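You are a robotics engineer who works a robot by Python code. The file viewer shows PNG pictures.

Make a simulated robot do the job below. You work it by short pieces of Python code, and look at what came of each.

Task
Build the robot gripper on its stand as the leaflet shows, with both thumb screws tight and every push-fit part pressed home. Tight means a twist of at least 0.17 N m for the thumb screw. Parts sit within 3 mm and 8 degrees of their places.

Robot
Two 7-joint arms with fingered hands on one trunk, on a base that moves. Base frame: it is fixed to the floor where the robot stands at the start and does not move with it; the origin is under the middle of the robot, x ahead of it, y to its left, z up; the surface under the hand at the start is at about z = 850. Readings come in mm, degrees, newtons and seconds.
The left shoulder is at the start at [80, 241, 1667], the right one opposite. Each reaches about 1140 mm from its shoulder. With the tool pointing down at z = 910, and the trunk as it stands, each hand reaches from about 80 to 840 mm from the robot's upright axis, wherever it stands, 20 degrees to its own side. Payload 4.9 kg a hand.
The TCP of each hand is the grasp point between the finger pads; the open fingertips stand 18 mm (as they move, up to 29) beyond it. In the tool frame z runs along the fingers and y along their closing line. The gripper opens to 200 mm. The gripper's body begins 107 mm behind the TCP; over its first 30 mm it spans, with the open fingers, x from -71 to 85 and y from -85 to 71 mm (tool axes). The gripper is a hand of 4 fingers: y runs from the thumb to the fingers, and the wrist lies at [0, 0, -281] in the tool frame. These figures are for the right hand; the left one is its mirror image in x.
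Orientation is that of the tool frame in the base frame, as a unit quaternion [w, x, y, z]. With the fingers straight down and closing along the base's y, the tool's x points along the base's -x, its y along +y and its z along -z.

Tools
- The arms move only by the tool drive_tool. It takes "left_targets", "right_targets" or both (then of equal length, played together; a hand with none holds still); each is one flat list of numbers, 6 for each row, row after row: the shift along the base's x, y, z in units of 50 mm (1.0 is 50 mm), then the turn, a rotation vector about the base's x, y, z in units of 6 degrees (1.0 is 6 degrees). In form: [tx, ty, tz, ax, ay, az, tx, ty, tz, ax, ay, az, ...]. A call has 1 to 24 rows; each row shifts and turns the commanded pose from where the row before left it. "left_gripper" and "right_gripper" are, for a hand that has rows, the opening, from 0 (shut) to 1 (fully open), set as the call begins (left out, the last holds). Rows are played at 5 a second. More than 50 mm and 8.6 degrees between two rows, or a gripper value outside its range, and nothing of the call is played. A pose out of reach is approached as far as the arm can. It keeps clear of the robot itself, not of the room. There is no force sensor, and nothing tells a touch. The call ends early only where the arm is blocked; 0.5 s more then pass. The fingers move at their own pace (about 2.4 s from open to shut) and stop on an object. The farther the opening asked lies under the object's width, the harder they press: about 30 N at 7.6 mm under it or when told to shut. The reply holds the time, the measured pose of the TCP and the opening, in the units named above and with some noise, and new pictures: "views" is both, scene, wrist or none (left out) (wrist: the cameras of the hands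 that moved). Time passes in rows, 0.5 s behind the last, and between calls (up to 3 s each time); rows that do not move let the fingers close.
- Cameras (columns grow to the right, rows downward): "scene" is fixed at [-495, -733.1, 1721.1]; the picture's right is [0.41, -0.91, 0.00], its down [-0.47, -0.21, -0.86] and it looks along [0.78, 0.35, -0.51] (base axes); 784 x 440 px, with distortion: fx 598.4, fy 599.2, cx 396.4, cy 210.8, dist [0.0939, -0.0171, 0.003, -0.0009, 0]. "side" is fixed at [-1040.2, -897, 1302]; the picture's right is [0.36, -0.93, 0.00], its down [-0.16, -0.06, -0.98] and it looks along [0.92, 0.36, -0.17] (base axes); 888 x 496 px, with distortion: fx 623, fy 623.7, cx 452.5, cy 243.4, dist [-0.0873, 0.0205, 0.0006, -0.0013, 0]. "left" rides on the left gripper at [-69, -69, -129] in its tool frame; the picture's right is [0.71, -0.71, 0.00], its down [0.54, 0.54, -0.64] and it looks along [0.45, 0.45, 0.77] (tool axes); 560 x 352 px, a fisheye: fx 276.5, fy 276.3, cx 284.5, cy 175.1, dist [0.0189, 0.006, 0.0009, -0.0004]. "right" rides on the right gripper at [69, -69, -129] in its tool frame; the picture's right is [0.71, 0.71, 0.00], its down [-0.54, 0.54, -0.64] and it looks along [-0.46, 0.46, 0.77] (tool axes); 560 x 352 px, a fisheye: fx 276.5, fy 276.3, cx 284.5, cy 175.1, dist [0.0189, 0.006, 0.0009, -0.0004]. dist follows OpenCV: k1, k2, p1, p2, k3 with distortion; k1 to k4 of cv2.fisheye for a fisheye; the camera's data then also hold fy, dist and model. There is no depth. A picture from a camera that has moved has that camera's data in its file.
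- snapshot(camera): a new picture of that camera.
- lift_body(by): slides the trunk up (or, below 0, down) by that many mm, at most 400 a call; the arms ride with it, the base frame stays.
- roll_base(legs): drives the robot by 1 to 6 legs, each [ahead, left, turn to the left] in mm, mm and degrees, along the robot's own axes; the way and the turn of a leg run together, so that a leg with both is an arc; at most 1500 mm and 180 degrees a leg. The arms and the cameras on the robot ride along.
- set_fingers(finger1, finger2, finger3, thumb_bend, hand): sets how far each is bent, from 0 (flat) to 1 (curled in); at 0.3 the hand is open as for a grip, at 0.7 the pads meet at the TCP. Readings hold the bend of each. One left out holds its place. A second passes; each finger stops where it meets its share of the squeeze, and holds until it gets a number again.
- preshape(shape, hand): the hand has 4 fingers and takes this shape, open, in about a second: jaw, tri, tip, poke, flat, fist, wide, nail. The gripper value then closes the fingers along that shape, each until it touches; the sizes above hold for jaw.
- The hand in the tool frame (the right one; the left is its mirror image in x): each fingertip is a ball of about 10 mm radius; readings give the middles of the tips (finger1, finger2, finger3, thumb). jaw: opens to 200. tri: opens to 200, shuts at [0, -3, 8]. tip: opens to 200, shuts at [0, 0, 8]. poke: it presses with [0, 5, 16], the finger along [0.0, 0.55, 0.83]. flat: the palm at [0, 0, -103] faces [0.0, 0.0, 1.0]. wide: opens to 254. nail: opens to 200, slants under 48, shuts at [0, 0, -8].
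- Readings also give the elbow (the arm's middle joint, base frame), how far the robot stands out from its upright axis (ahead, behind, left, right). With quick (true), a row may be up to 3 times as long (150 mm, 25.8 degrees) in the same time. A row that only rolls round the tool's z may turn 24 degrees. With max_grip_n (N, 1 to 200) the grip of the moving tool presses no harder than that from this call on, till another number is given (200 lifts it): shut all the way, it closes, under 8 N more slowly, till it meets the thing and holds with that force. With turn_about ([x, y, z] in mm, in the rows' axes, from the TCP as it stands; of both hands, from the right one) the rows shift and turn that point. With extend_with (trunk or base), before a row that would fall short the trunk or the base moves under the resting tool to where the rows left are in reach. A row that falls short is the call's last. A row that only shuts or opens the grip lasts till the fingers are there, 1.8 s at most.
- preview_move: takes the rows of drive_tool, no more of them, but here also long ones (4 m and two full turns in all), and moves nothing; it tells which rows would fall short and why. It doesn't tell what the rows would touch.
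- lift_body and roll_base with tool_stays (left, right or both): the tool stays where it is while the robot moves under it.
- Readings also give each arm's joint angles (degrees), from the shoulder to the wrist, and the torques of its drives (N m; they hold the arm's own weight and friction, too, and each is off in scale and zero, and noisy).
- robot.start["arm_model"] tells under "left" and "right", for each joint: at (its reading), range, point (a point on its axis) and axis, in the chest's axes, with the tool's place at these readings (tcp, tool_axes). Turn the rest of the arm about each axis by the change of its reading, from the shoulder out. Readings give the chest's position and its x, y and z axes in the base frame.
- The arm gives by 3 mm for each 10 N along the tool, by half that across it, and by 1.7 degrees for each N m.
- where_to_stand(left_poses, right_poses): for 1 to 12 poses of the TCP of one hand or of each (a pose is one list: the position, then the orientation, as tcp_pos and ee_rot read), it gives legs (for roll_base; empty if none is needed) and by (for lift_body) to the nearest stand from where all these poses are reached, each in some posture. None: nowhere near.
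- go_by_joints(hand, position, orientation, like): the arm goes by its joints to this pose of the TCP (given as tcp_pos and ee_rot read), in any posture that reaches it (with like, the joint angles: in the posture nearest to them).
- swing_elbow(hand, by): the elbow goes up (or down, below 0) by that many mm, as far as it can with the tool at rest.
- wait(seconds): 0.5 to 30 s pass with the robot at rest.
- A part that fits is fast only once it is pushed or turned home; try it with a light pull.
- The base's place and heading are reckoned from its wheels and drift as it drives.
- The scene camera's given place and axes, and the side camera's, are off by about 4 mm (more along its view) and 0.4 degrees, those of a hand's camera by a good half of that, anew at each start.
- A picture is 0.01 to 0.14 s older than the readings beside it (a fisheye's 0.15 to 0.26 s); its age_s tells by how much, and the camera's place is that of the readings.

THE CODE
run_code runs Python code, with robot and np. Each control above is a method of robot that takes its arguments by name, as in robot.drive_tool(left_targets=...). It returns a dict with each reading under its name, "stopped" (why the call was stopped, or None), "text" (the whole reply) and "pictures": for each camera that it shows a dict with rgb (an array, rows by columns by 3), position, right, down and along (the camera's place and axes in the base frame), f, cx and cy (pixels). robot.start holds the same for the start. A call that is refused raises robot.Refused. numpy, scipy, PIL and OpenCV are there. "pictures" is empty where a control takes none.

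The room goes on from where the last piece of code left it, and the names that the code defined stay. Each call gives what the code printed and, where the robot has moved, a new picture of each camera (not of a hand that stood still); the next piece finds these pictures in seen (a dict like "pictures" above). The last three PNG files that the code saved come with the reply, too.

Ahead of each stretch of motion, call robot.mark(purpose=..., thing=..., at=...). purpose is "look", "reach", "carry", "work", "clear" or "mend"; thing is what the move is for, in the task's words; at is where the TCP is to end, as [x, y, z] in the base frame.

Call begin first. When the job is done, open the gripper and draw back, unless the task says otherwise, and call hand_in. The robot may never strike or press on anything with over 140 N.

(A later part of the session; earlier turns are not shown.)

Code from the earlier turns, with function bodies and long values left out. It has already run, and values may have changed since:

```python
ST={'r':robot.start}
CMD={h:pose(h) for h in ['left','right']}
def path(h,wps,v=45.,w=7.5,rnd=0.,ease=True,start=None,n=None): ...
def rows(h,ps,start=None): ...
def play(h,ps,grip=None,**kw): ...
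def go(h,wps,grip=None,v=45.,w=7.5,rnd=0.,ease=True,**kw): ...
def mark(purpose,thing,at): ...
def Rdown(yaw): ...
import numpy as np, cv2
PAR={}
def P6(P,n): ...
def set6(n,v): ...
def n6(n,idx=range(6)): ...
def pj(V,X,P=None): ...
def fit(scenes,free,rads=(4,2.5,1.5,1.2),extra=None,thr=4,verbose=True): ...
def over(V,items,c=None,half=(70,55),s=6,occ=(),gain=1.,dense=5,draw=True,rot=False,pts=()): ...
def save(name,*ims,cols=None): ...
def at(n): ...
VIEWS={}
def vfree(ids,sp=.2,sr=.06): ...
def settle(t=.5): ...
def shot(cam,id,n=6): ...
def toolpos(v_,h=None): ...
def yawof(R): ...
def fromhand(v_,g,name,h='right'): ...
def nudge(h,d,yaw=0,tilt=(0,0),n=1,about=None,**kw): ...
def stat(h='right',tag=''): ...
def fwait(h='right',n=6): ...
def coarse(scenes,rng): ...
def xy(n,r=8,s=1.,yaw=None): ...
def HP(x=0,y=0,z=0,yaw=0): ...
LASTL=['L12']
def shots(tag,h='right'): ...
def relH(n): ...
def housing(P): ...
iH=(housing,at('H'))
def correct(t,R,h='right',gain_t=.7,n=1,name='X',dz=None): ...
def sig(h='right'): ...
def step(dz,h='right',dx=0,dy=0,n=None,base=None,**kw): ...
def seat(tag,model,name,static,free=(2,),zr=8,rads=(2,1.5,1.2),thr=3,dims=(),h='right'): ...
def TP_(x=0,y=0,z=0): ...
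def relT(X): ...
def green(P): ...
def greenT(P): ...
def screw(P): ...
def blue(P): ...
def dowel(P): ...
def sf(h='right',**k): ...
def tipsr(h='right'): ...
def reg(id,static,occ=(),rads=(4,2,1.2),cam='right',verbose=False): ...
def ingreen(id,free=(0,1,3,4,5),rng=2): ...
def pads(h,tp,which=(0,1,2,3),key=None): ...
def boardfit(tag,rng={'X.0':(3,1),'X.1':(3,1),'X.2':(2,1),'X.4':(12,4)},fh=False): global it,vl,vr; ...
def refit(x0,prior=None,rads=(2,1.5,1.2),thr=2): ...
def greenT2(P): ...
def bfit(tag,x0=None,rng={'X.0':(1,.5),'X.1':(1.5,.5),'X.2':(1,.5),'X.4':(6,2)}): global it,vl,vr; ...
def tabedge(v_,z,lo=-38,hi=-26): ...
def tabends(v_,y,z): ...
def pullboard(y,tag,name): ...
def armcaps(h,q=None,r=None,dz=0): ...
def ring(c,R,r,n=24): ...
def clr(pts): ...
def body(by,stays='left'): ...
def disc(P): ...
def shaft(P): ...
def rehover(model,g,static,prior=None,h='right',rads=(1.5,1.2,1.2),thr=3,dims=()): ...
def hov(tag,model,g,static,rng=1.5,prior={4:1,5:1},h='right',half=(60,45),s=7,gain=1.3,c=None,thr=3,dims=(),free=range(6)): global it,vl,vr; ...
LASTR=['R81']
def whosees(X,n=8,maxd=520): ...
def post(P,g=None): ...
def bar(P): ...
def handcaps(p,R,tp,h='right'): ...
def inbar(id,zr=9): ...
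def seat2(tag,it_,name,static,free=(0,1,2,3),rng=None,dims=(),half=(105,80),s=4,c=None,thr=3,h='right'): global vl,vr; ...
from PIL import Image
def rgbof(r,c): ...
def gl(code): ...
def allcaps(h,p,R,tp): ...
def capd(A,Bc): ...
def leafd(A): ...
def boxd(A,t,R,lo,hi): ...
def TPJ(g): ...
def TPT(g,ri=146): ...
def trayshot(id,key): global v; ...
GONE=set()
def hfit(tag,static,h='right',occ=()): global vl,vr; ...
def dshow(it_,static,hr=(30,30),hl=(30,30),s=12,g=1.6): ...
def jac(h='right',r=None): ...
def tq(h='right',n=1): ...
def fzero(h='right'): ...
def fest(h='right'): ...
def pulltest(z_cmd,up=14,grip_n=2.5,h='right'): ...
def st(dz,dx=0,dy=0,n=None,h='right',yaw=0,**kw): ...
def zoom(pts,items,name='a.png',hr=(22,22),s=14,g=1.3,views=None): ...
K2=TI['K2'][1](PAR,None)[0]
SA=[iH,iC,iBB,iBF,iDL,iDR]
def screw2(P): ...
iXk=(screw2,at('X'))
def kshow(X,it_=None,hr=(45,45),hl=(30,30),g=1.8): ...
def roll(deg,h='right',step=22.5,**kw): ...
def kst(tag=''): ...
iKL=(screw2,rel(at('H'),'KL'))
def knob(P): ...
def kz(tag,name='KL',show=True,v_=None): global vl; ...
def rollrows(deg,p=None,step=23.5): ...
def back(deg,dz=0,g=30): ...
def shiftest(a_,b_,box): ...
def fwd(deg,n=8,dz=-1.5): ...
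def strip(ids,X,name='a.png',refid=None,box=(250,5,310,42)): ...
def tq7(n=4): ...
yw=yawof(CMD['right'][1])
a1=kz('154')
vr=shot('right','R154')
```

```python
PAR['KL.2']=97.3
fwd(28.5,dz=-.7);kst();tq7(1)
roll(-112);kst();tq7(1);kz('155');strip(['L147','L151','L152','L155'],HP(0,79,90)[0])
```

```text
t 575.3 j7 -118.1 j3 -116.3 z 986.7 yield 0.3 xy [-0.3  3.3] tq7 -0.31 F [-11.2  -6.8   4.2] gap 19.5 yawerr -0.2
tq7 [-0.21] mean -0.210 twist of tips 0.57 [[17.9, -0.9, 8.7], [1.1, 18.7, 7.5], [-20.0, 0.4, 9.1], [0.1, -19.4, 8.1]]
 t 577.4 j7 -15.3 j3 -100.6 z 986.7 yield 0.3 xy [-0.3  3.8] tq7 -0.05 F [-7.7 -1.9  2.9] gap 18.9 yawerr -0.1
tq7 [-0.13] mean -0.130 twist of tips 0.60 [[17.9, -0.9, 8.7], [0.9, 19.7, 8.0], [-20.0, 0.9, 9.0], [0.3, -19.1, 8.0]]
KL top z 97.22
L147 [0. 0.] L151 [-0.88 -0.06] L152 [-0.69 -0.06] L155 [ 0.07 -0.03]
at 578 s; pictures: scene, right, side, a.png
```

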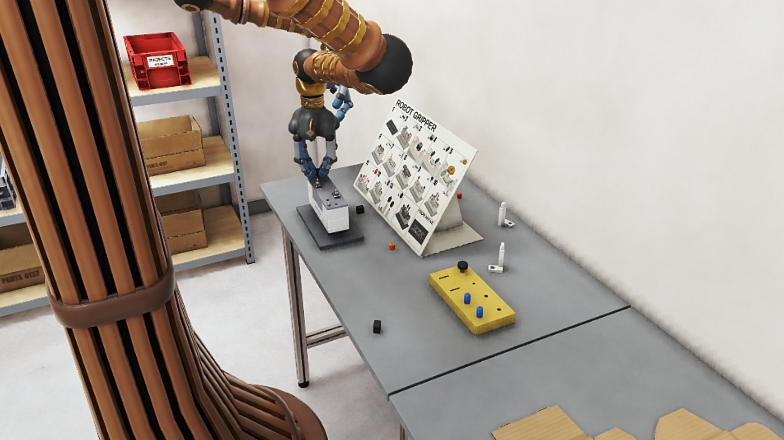

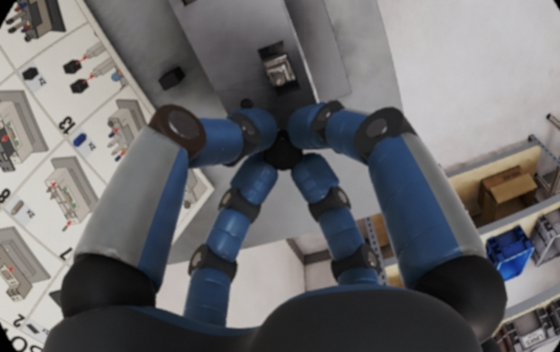

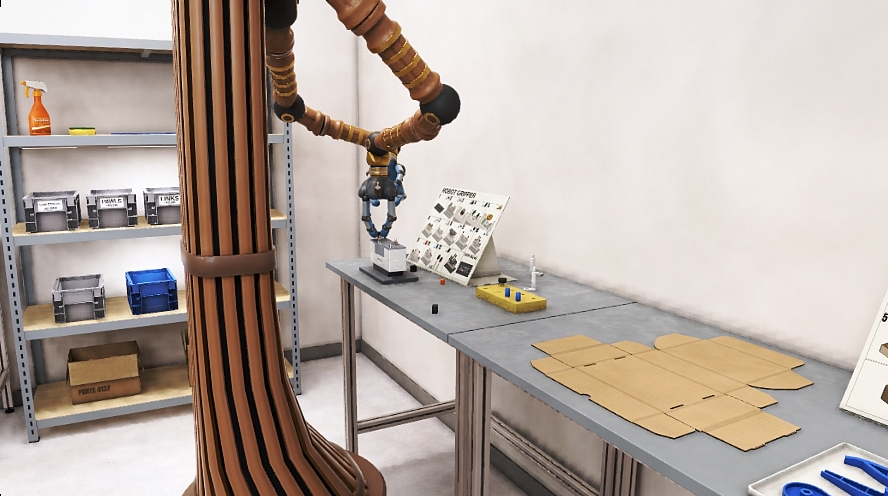

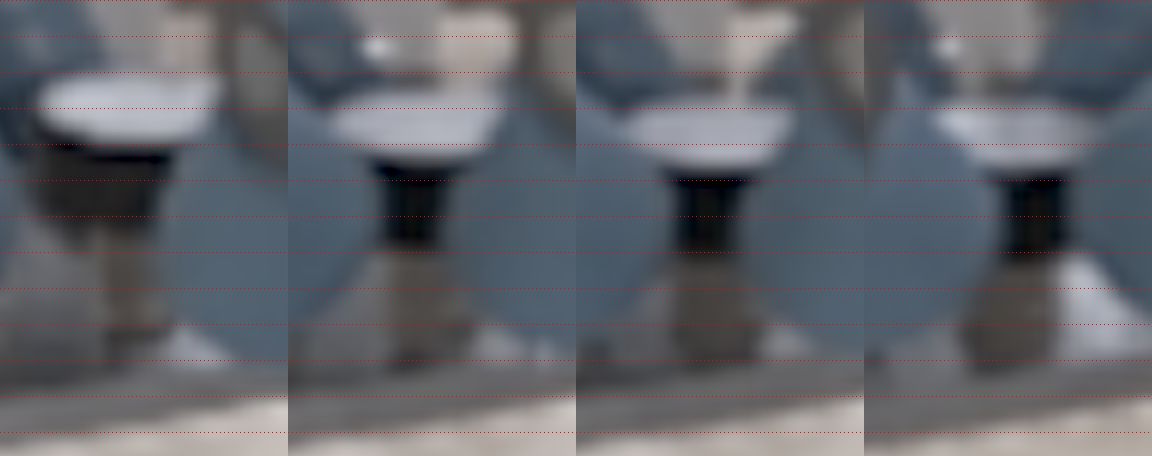

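```python
play('right',[CMD['right']],grip=0,max_grip_n=20);fwait();kst()
nudge('right',[0,0,-1.5],n=1)
for i in range(5):
    nudge('right',[0,0,0],yaw=-4,n=1);kst();m=(ST['r']['right_joint torques'][6]+tq7(1))/2
    if m+.265>.3: break
v=shot('right','R156');kz('156');strip(['L147','L152','L155','L156'],HP(0,79,90)[0])
Image.fromarray((np.clip(v['rgb']/255,0,1)**.5*255).astype('uint8')).crop((233,110,333,200)).resize((900,810),Image.LANCZOS).save('b.png')
```

```text
t 579.1 j7 -15.3 j3 -100.6 z 986.3 yield -0.1 xy [-0.3  3.6] tq7 -0.11 F [-8.1 -2.4  3. ] gap 19.6 yawerr -0.0
 t 580.0 j7 -12.1 j3 -99.9 z 985.9 yield 1.0 xy [-0.5  2.7] tq7 -0.08 F [-9.1 -3.5  6.3] gap 19.8 yawerr 0.3
tq7 [-0.05] mean -0.050 twist of tips -0.25 [[18.2, 0.2, 8.0], [-0.2, 18.6, 7.8], [-18.4, -0.2, 7.7], [0.4, -17.9, 7.0]]
 t 581.0 j7 -8.8 j3 -99.1 z 986.0 yield 1.1 xy [-0.5  2.7] tq7 -0.17 F [-8.4 -2.2  6.2] gap 19.7 yawerr 0.5
tq7 [-0.03] mean -0.030 twist of tips -0.20 [[17.6, 0.0, 8.2], [-0.2, 18.6, 7.8], [-18.4, -0.2, 7.7], [0.4, -17.9, 7.0]]
 t 582.1 j7 -5.1 j3 -98.5 z 985.9 yield 1.0 xy [-0.4  2.6] tq7 0.03 F [-9.1 -2.3  6.1] gap 19.7 yawerr 0.2
tq7 [0.01] mean 0.010 twist of tips -0.15 [[18.7, -0.2, 8.0], [-0.2, 19.0, 8.7], [-18.4, -0.2, 7.7], [0.4, -17.9, 7.0]]
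 t 583.0 j7 -1.9 j3 -97.6 z 986.0 yield 1.1 xy [-0.4  2.6] tq7 0.02 F [-7.9 -1.   5. ] gap 19.7 yawerr 0.4
tq7 [0.06] mean 0.060 twist of tips -0.15 [[18.7, -0.2, 8.0], [-0.2, 19.0, 8.7], [-18.4, -0.2, 7.7], [0.4, -17.9, 7.0]]
KL top z 96.99
L147 [0. 0.] L152 [-0.69 -0.06] L155 [ 0.07 -0.03] L156 [0.12 0.03]
at 584 s; pictures: scene, right, side, a.png, b.png
```

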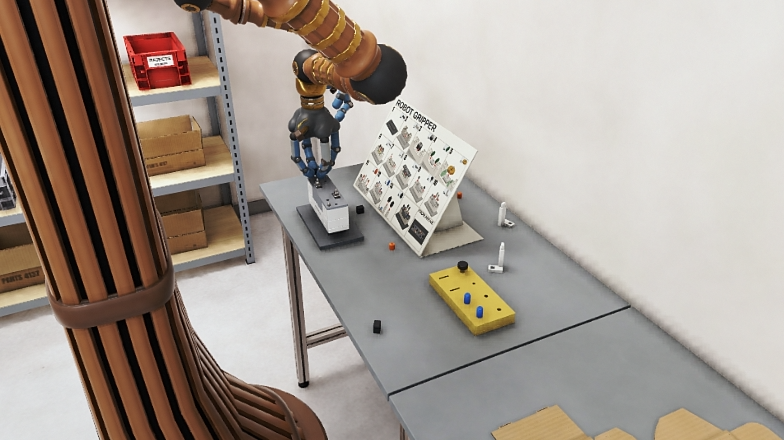

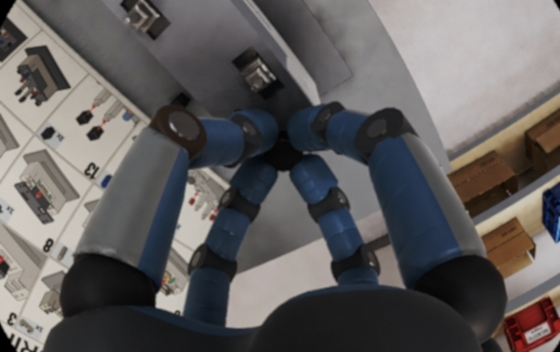

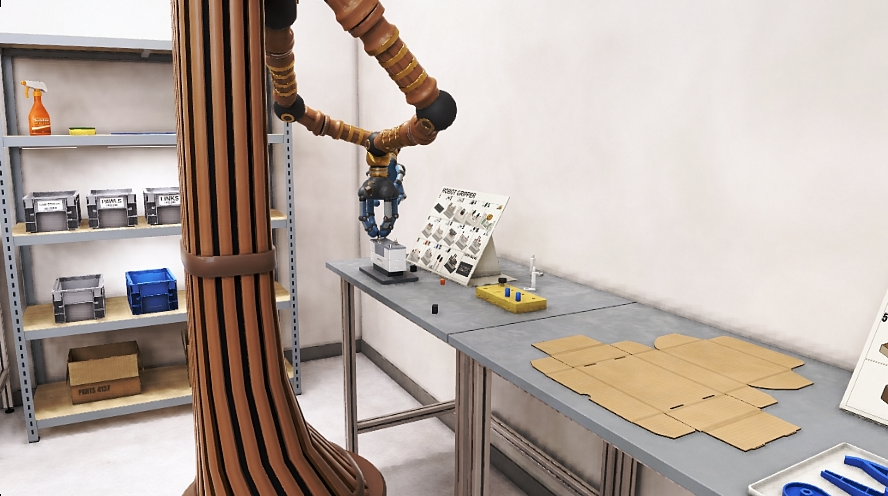

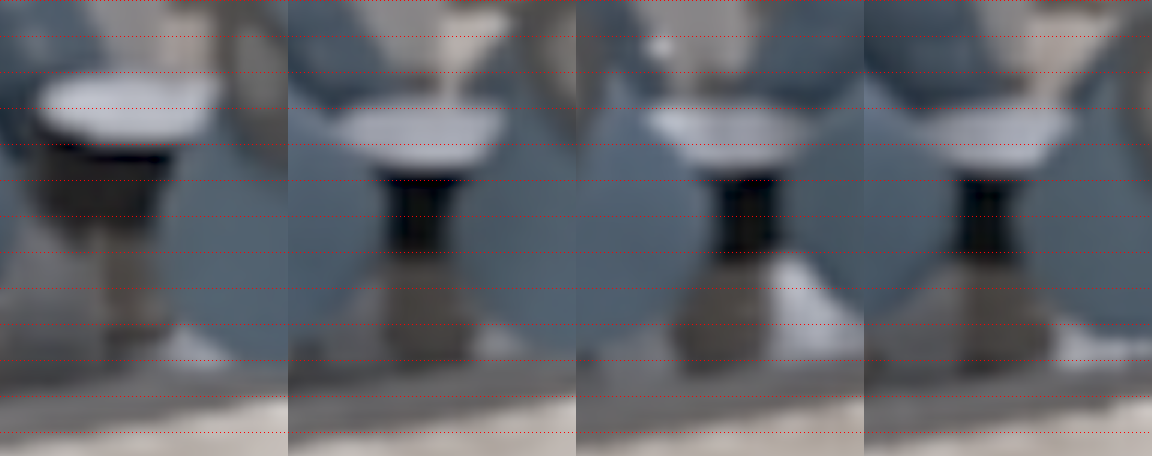

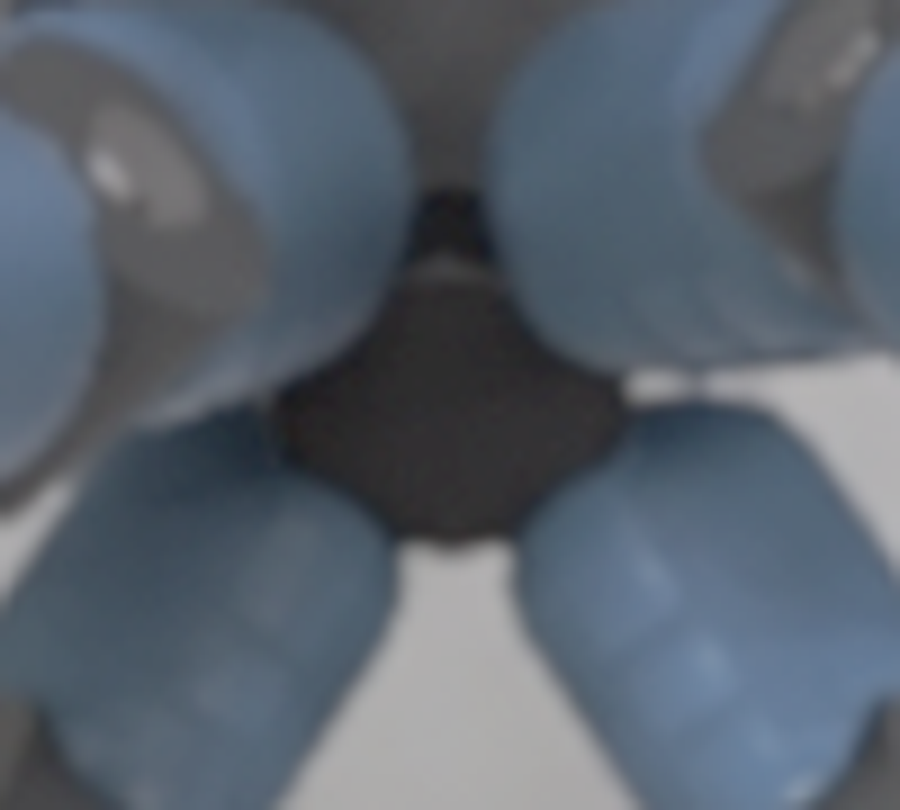

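```python
nudge('right',[0,0,1],yaw=3,n=1)
back(55,dz=0);b0=tq7(1)
play('right',[CMD['right']],grip=0,max_grip_n=20);fwait();kst();print('finger dir',yawof(CMD['right'][1])%90)
nudge('right',[0,0,-1.5],yaw=-3,n=1);kst()
for i in range(6):
    nudge('right',[0,0,0],yaw=-4,n=1);kst();m=(ST['r']['right_joint torques'][6]+tq7(1))/2
    if m+.265>.3: break
print('finger dir',yawof(CMD['right'][1])%90)
```

```text
tq7 [-0.23] mean -0.230 twist of tips -0.47 [[24.0, -0.4, 7.6], [-0.5, 25.1, 7.2], [-24.9, -0.8, 8.3], [1.0, -25.1, 7.6]]
 t 588.4 j7 -53.3 j3 -107.1 z 985.0 yield -0.9 xy [-1.2  4.6] tq7 -0.24 F [-8.7 -9.4  0.3] gap 18.8 yawerr -0.2
finger dir 65.00000000000003
 t 589.0 j7 -50.7 j3 -106.7 z 984.7 yield 0.3 xy [-0.4  3. ] tq7 -0.17 F [-8.3 -6.6  1.2] gap 18.8 yawerr 0.1
 t 589.6 j7 -47.2 j3 -106.0 z 984.2 yield -0.2 xy [1.1 2.3] tq7 -0.05 F [-7.7 -6.5  3.3] gap 18.8 yawerr 0.2
tq7 [0.01] mean 0.010 twist of tips 0.97 [[19.0, -1.1, 8.3], [1.2, 18.9, 8.2], [-19.4, 0.8, 7.6], [-0.8, -18.7, 8.3]]
 t 590.7 j7 -44.1 j3 -105.4 z 984.1 yield -0.3 xy [0.9 2.1] tq7 0.06 F [-7.1 -5.6  2.2] gap 18.8 yawerr 0.6
tq7 [-0.01] mean -0.010 twist of tips 0.57 [[18.0, -0.2, 8.5], [0.5, 18.1, 8.6], [-19.4, 0.8, 7.6], [-0.8, -18.7, 8.3]]
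 t 591.6 j7 -40.5 j3 -104.6 z 984.5 yield 0.1 xy [-0.1  3. ] tq7 0.04 F [-6.  -5.3  3.6] gap 18.8 yawerr 0.6
tq7 [0.12] mean 0.120 twist of tips 0.33 [[18.0, -0.2, 8.5], [0.5, 18.1, 8.6], [-18.9, -0.2, 8.3], [-0.8, -18.7, 8.3]]
finger dir 50.00000000000006
at 592 s; pictures: scene, right, side
```

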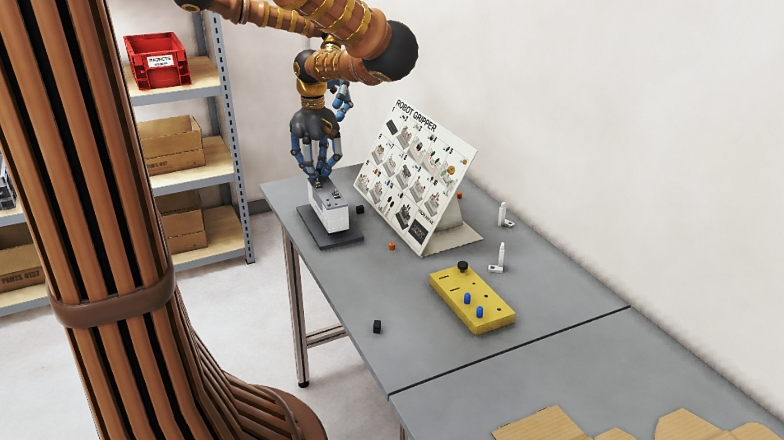

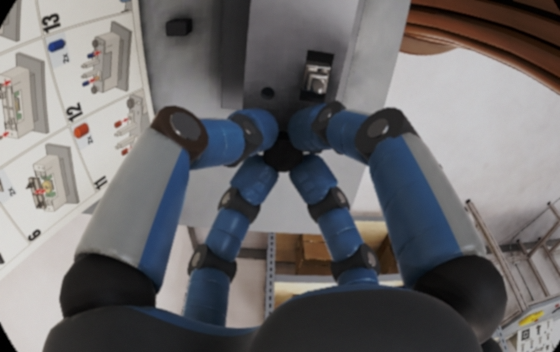

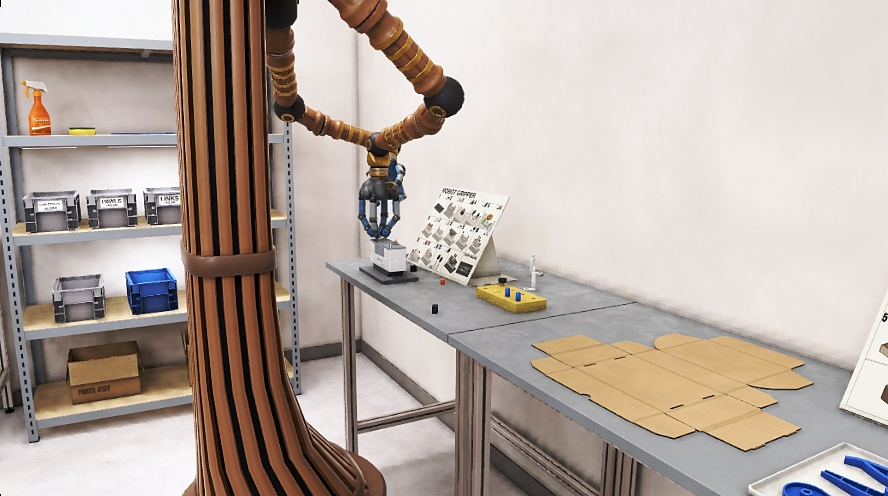

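```python
mark('clear','first thumb screw',CMD['right'][0]+[0,0,45])
play('right',[CMD['right']],grip=34/200,max_grip_n=200)
go('right',[(CMD['right'][0]+[0,-12,50],Rdown(139))],v=22)
vr=shot('right','R157');vl=shot('left','L157',12);set6('v_L157',P6(PAR,'v_L138'));LASTL[0]='L157'
PAR['KL.2']=97.1;SB=SA+[iKL]
print('leaflet shift',shiftest(VIEWS['L138'],vl,(420,10,490,70)),shiftest(VIEWS['L138'],vl,(372,35,396,56)),'housing',shiftest(VIEWS['L138'],vl,(250,5,310,42)),'stand',shiftest(VIEWS['L138'],vl,(322,8,358,44)))
save('a.png',over(vr,SB,half=(120,85),s=4,c=(283,85),gain=1.3),over(vl,SB,half=(60,42),s=8,c=pj(vl,HP(0,40,70)[0][None])[0],rot=True),cols=2)
```

```text
leaflet shift [-0.2   0.01] [-0.02  0.02] housing [0.61 0.37] stand [-0.71 -0.25]
at 595 s; pictures: scene, right, side, a.png
```

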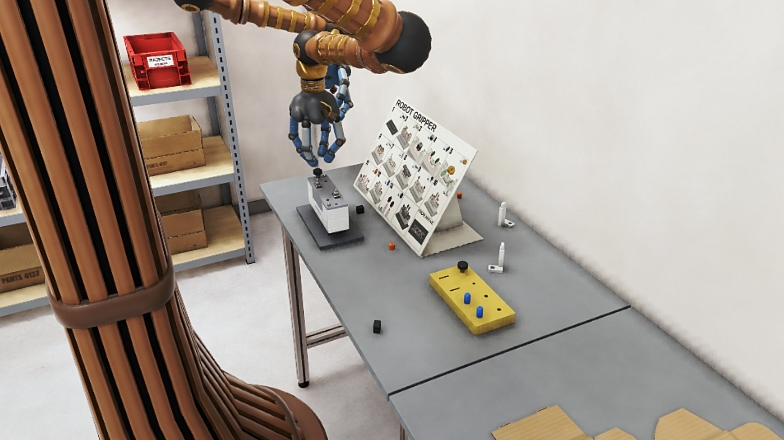

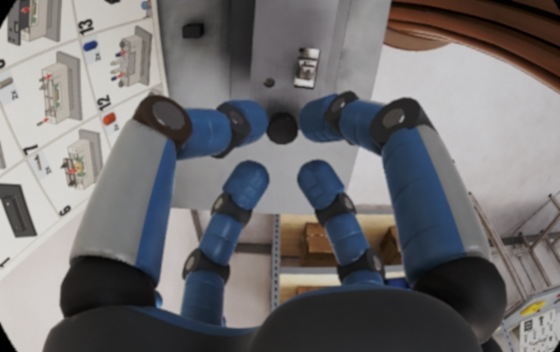

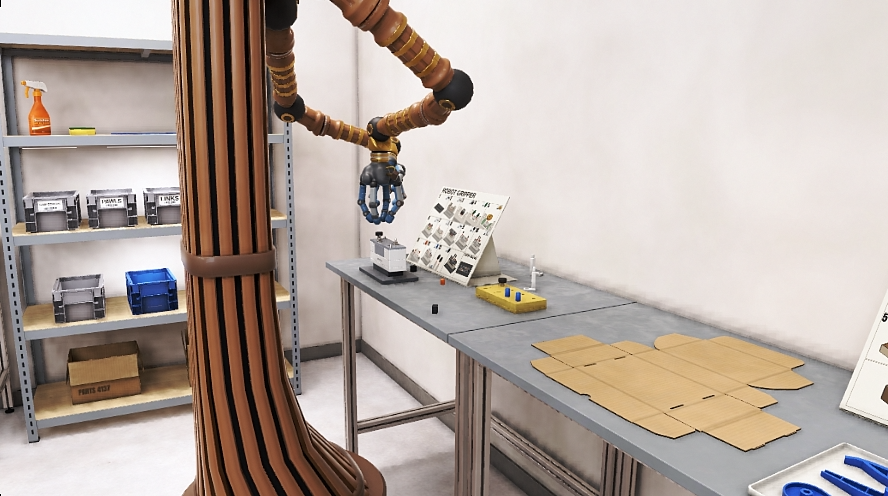

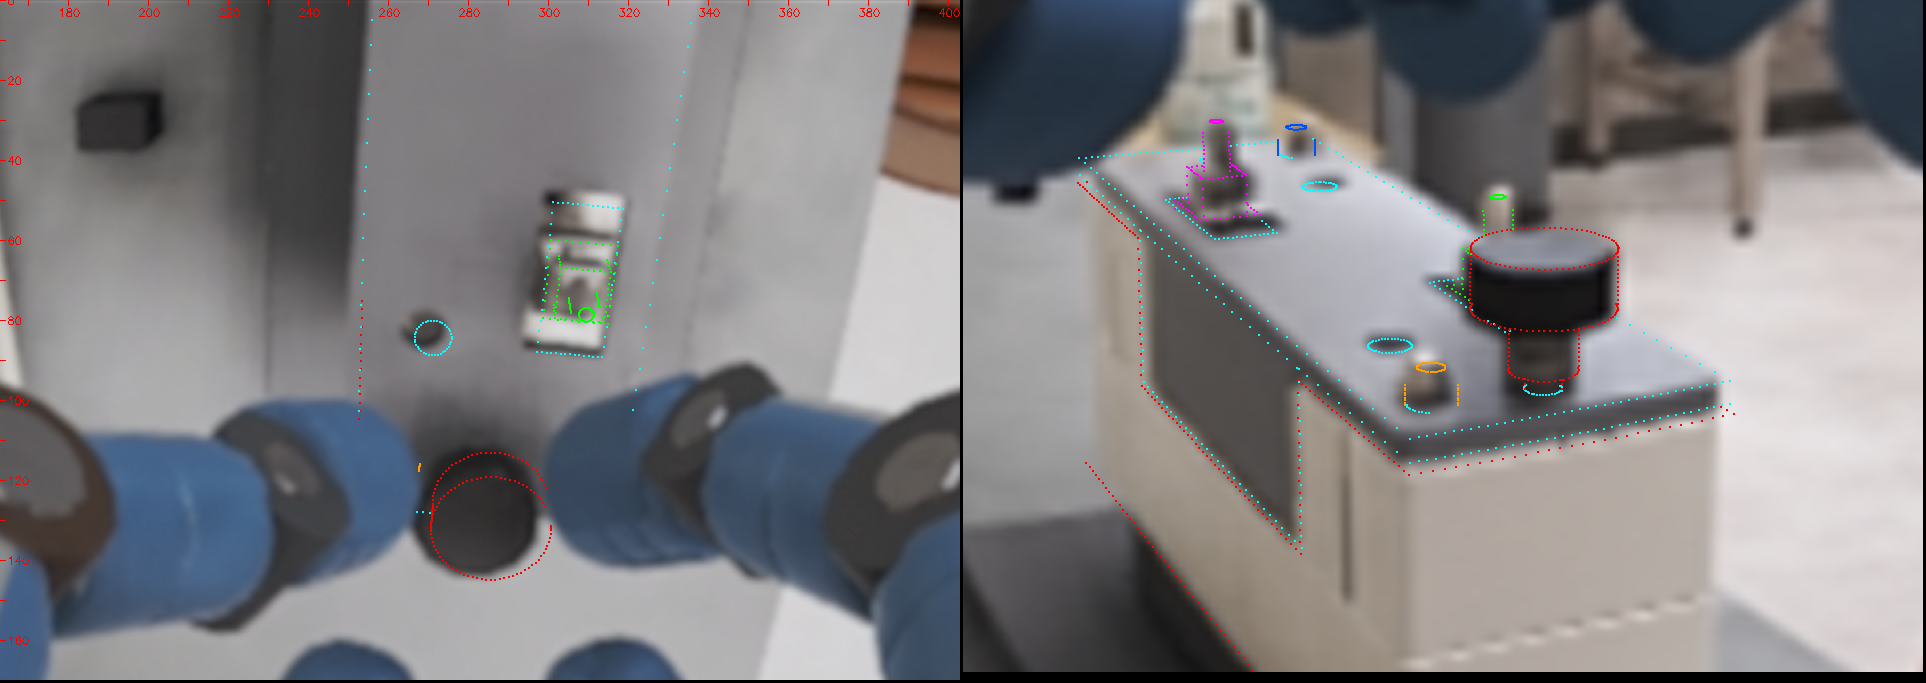

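```python
PAR.update(kz=23.3,kcr=5.8);print('H old',P6(PAR,'H'))
fit([(vl,SB)],n6('H',(0,1,3)),rads=(2.5,1.5,1.2),verbose=False);print('H',P6(PAR,'H'))
vf=vfree(['R157'],1.5,.3);coarse([(vr,SB)],{'v_R157.0':(2,.5),'v_R157.1':(2,.5)})
fit([(vl,SB),(vr,SB)],n6('H',(0,1,3))+vf,rads=(2.5,1.5,1.2),verbose=False);print('H',P6(PAR,'H'),P6(PAR,'v_R157'))
save('a.png',over(vr,SB,half=(120,85),s=4,c=(283,85),gain=1.3),over(vl,SB,half=(60,42),s=8,c=pj(vl,HP(0,40,70)[0][None])[0],rot=True),cols=2)
mark('reach','second thumb screw',K2);GONE.add('K1')
tg=np.r_[K2[:2]+[1.4,-.6],903]
pR=path('right',[([585,230,1025],Rdown(137)),([tg[0]-20,tg[1]-5,975],Rdown(135)),(tg+[0,0,25],Rdown(135))],rnd=1.0)
pR+=path('right',[(tg,Rdown(135))],start=pR[-1],n=2,ease=False)
print(len(pR),min(leafd(allcaps('right',*x,TPJ(34))) for i,x in enumerate(pR)))
play('right',pR);settle();stat();print(ST['r']['right_joint angles'])
S_=trayshot('R158','K2');c_=pj(v,K2[None])[0]
set6('X',[*K2,0,0,0]);save('b.png',over(v,[iXk],half=(45,45),s=9,c=c_,gain=2.2))
```

```text
H old [534.08 454.16 884.07  -0.66   0.     0.  ]
H [533.37 453.65 884.07  -1.77   0.     0.  ]
H [533.38 453.7  884.07  -1.82   0.     0.  ] [-1.42  0.52 -1.51  0.09 -0.02  0.36]
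16 51.46023889732837
 t 599.0 cmd [737.83  87.05 903.  ] err [0.73 3.85 0.4 ] rot [ 0.1 -0.1 -0.3] gap 33.9 tq [ 0.13 31.3  10.14  0.25 -0.37 -0.22 -0.28]
[39.1, 63.7, -126.5, 81.1, 63.6, -53.2, -75.5]
tool-cmd [-0.78  3.27 -0.77] part-tool [-0.62 -2.67 -5.45]
at 599 s; pictures: scene, right, side, a.png, b.png
```

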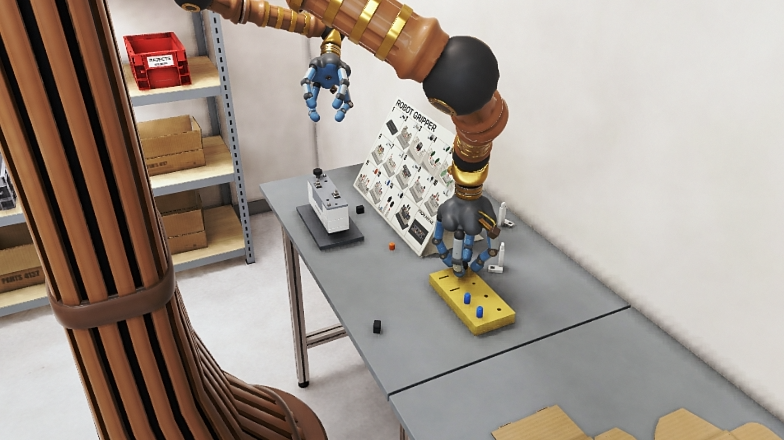

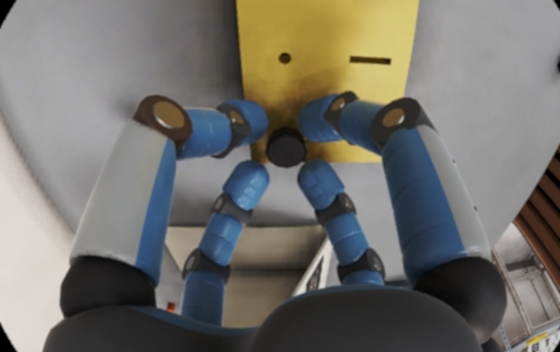

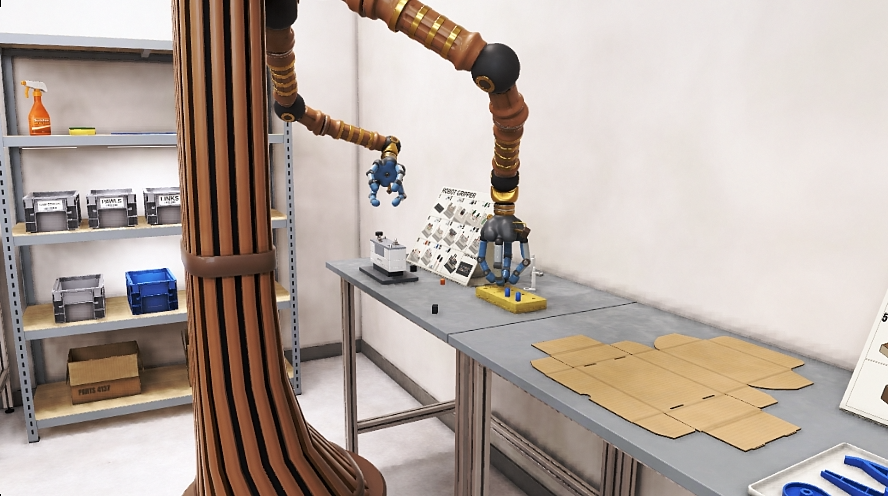

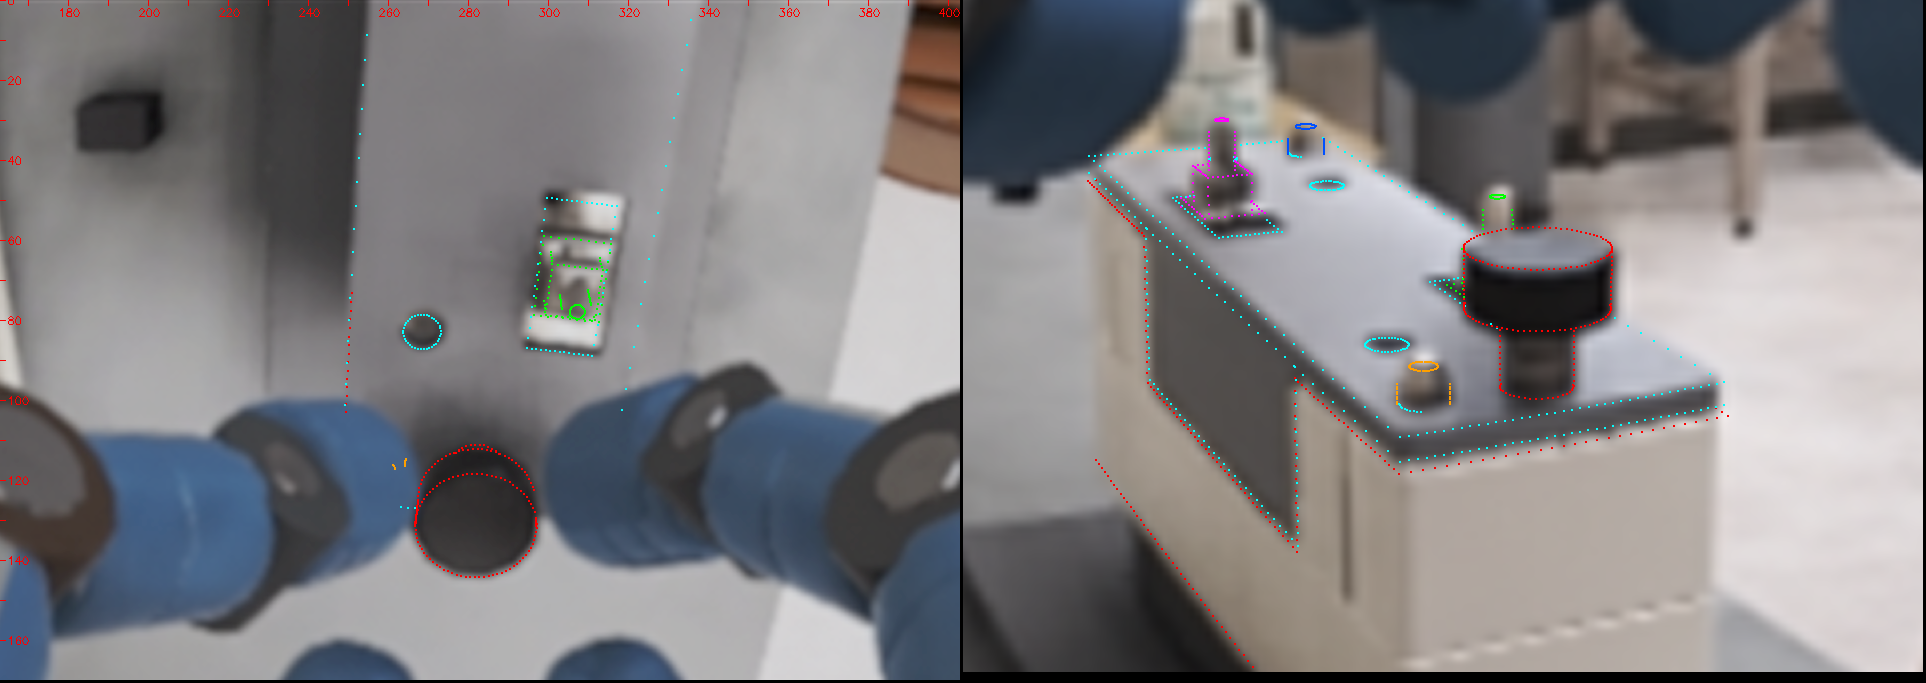

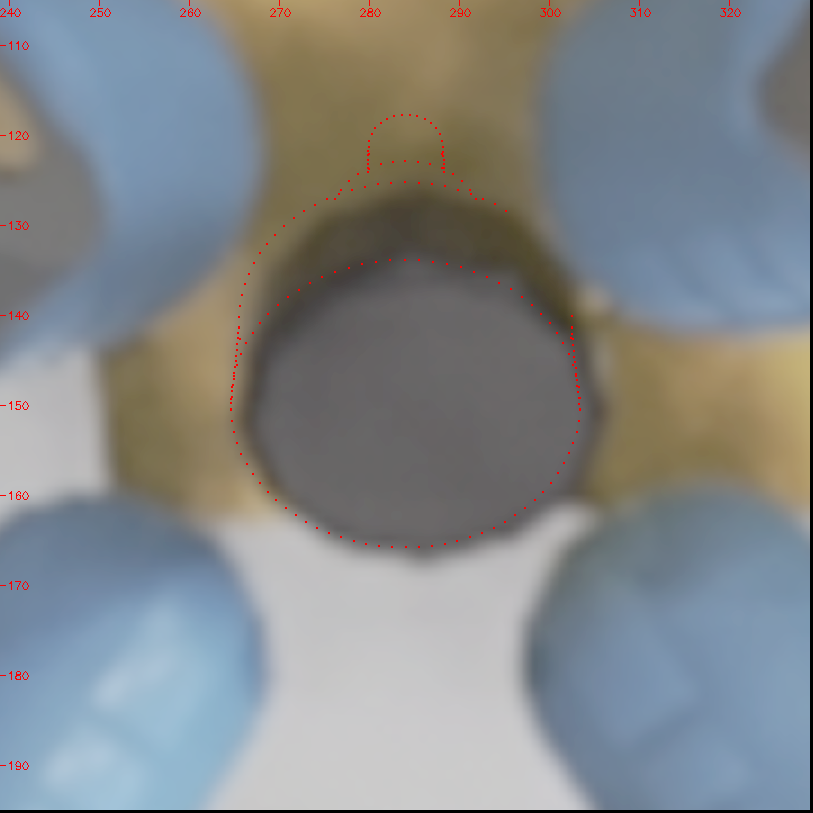

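```python
iXn=(knob,at('X'));coarse([(v,[iXn])],xy('X',2,.5));fit([(v,[iXn])],n6('X',(0,1)),rads=(1.5,1.2),thr=2,verbose=False)
d=P6(PAR,'X')[:3]-toolpos(v)[0];print(d)
save('b.png',over(v,[iXk],half=(45,45),s=7,c=c_,gain=2.2))
nudge('right',[d[0],d[1],d[2]+3.0],n=2)
play('right',[CMD['right']]*2,grip=0,max_grip_n=8);fwait();tipsr();fzero()
mark('carry','second thumb screw',HP(0,-79,100)[0])
p0=CMD['right'][0];ps=path('right',[(p0+[0,0,20],None)],n=5,ease=False)
tgt=HP(0.15,-79,116.5)[0]-[-1.1,2.8,-2.0]
pR=path('right',[(p0+[-8,0,70],Rdown(137)),([620,170,1020],Rdown(172)),([tgt[0]+4,tgt[1]-8,1025],Rdown(220)),(tgt,Rdown(235))],rnd=.9,w=8,start=ps[-1])
print(len(pR),min(leafd(allcaps('right',*x,TPJ(22))) for x in pR))
r=robot.preview_move(right_targets=rows('right',(ps+pR)[:24]));print(r['text'])
```

```text
[-1.23 -1.53 -5.45]
[[20.4, -0.1, 7.7], [0.3, 20.2, 7.8], [-18.9, -0.4, 7.7], [-0.5, -18.6, 7.7]] [0.66, 0.66, 0.67, 0.66] 21.3
15 53.78967398091228
every row is in reach
right fingertips at the last pose, as now bent (base frame): [[654.0, -74.0, 995.0], [630.0, -60.0, 995.0], [644.0, -36.0, 995.0], [667.0, -49.0, 996.0]]
at 602 s; pictures: scene, right, side, b.png
```

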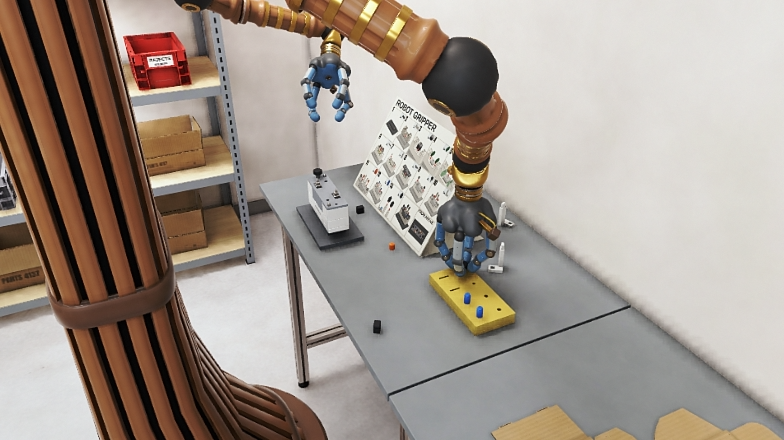

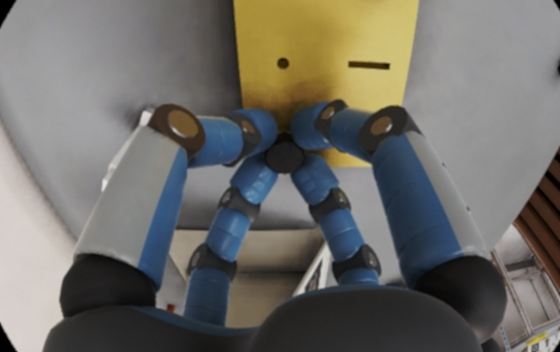

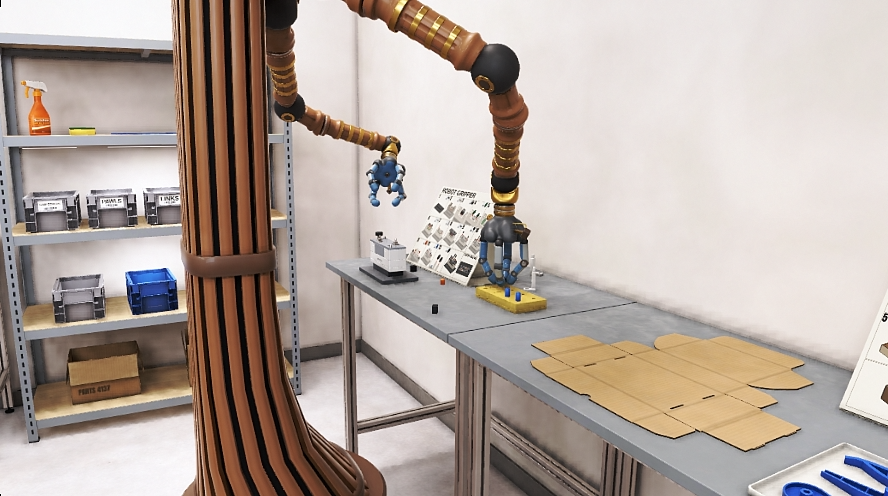

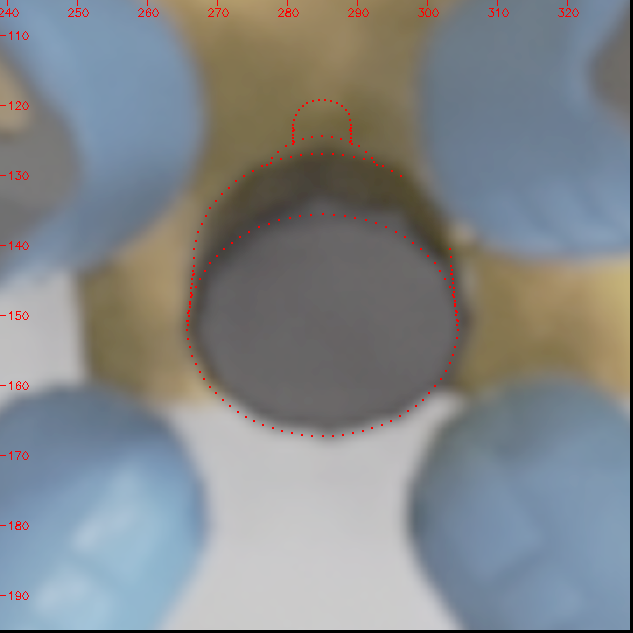

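```python
play('right',ps+pR);settle();stat();print(ST['r']['right_joint angles']);tipsr()
def hfit(tag,static,h='right',occ=(),co=1.5):
    global vr,vl
    vr,vl=shots(tag,h);LASTR[0]=vr['id'];vf=vfree([vr['id'],vl['id']],1.5,.3)
    if co: coarse([(vr,static,list(occ))],{'v_%s.0'%vr['id']:(co,.5),'v_%s.1'%vr['id']:(co,.5)})
    fit([(vr,static,list(occ)),(vl,static,list(occ))],vf,rads=(3,2,1.3),verbose=False)
    p,R=toolpos(vr);tH,RH=HP();print('tool in H',(p-tH)@RH,'tilt',np.degrees((R[:,2]@RH)[:2]),'tool-cmd',p-CMD[h][0],'vR',P6(PAR,'v_'+vr['id']));return (p-tH)@RH
SA=SB;hfit('159',SB);fromhand(vr,'gK','X');print(relH('X'));kshow(HP(0,-79,85)[0])
```

```text
t 606.6 cmd [ 532.12  371.93 1002.57] err [0.88 4.55 0.93] rot [-0.   0.2 -0. ] gap 21.2 tq [ 0.72 29.13 10.6   1.45 -0.36 -0.15 -0.22]
[4.7, 74.6, -130.5, 105.7, 59.8, -57.6, -119.8]
[[20.4, -0.1, 7.7], [0.3, 20.2, 7.8], [-18.9, -0.4, 7.7], [-0.5, -18.6, 7.7]] [0.66, 0.66, 0.66, 0.66] 21.2
tool in H [  1.46 -78.26 117.56] tilt [-0.95  0.45] tool-cmd [ 0.23  3.5  -0.94] vR [-0.26 -0.45 -1.22  0.26  0.73 -0.05]
[   1.42  -78.24  115.07 -123.34    0.45    0.95]
at 607 s; pictures: scene, right, side, a.png
```

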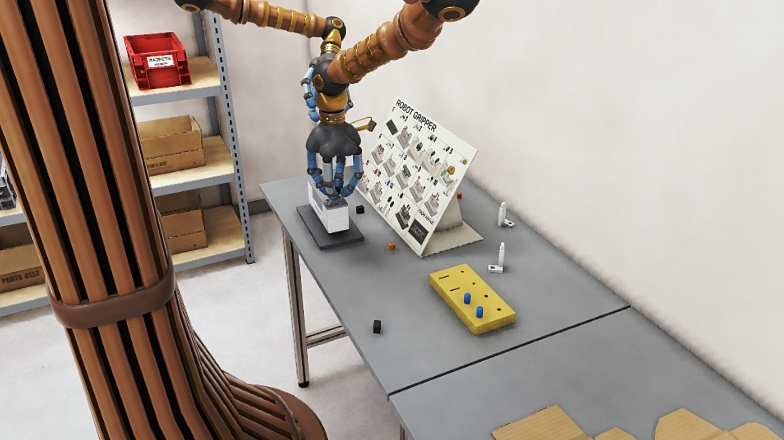

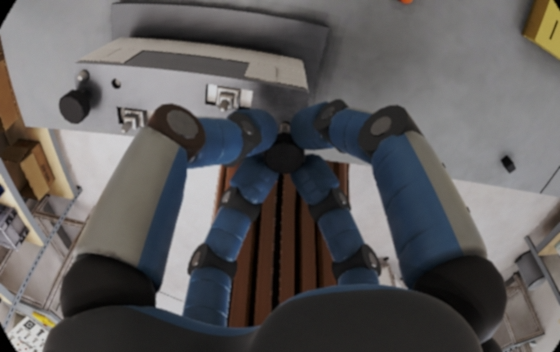

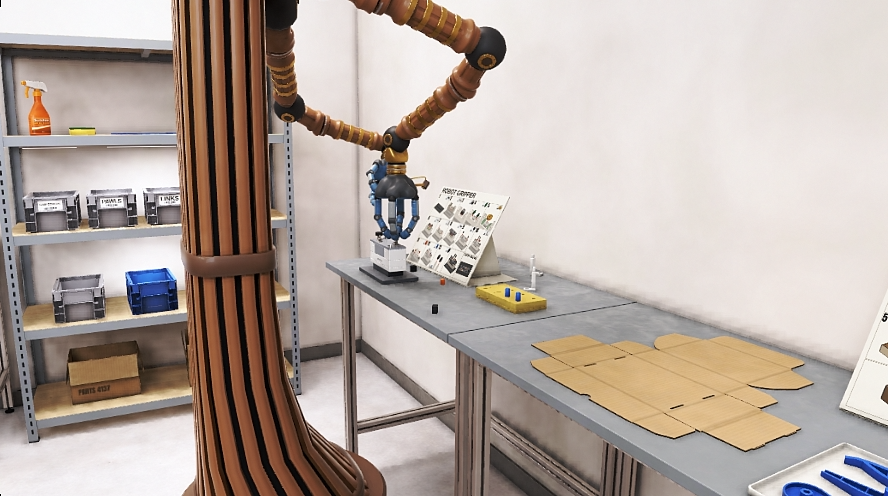

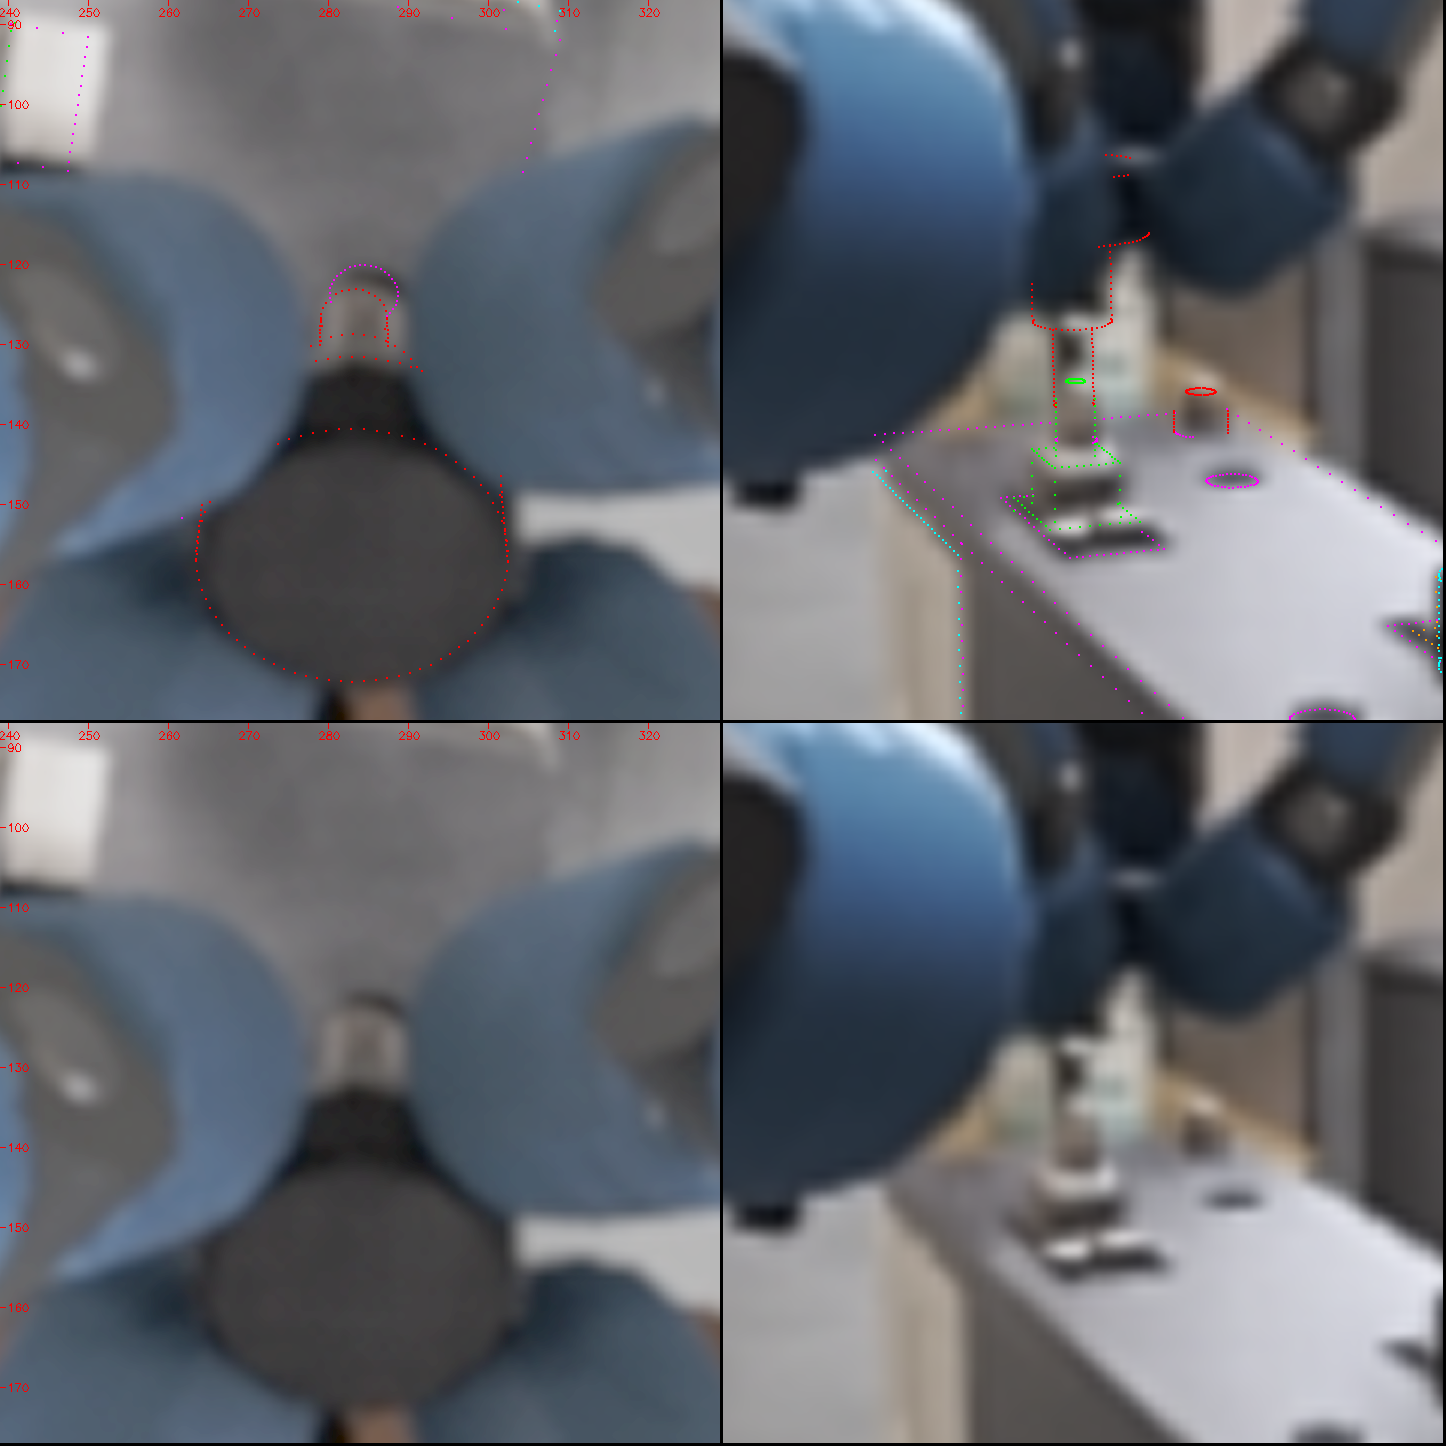

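```python
set6('v_R159',[0]*6);vf=vfree(['R159'],1.5,.2)
coarse([(vr,SB)],{'v_R159.0':(3,.5),'v_R159.1':(3,.5),'v_R159.2':(3,1.5)});fit([(vr,SB)],vf,rads=(2,1.3),verbose=False);fromhand(vr,'gK','X');print(relH('X'),P6(PAR,'v_R159'))
save('b.png',over(vr,SB+[iXk],half=(140,90),s=5,c=(190,95),gain=1.2))
p0=CMD['right'][0]
play('right',path('right',[(p0+[-1.1,-.9,-3],Rdown(268))],n=4,ease=False));settle();stat();print(ST['r']['right_joint angles'])
hfit('160',SB,co=2.5);fromhand(vr,'gK','X');print(relH('X'));kshow(HP(0,-79,85)[0])
```

```text
[   1.31  -78.13  115.23 -123.33    0.35    0.83] [-0.63 -0.08 -0.88  0.16  0.61 -0.04]
 t 608.2 cmd [531.02 371.03 999.57] err [-1.2   3.17  0.33] rot [-0.2  0.3 -0.1] gap 21.2 tq [ 0.54 30.19 10.28  0.65 -0.32 -0.2  -0.25]
[-0.2, 79.3, -135.3, 105.5, 62.1, -51.5, -148.3]
tool in H [ -0.76 -80.23 113.1 ] tilt [-0.44 -0.02] tool-cmd [-0.95  2.5  -2.4 ] vR [-1.11 -0.73 -1.5   0.09  0.34 -0.02]
[ -0.78 -80.23 110.6  -90.26  -0.02   0.44]
at 608 s; pictures: scene, right, side, b.png, a.png
```

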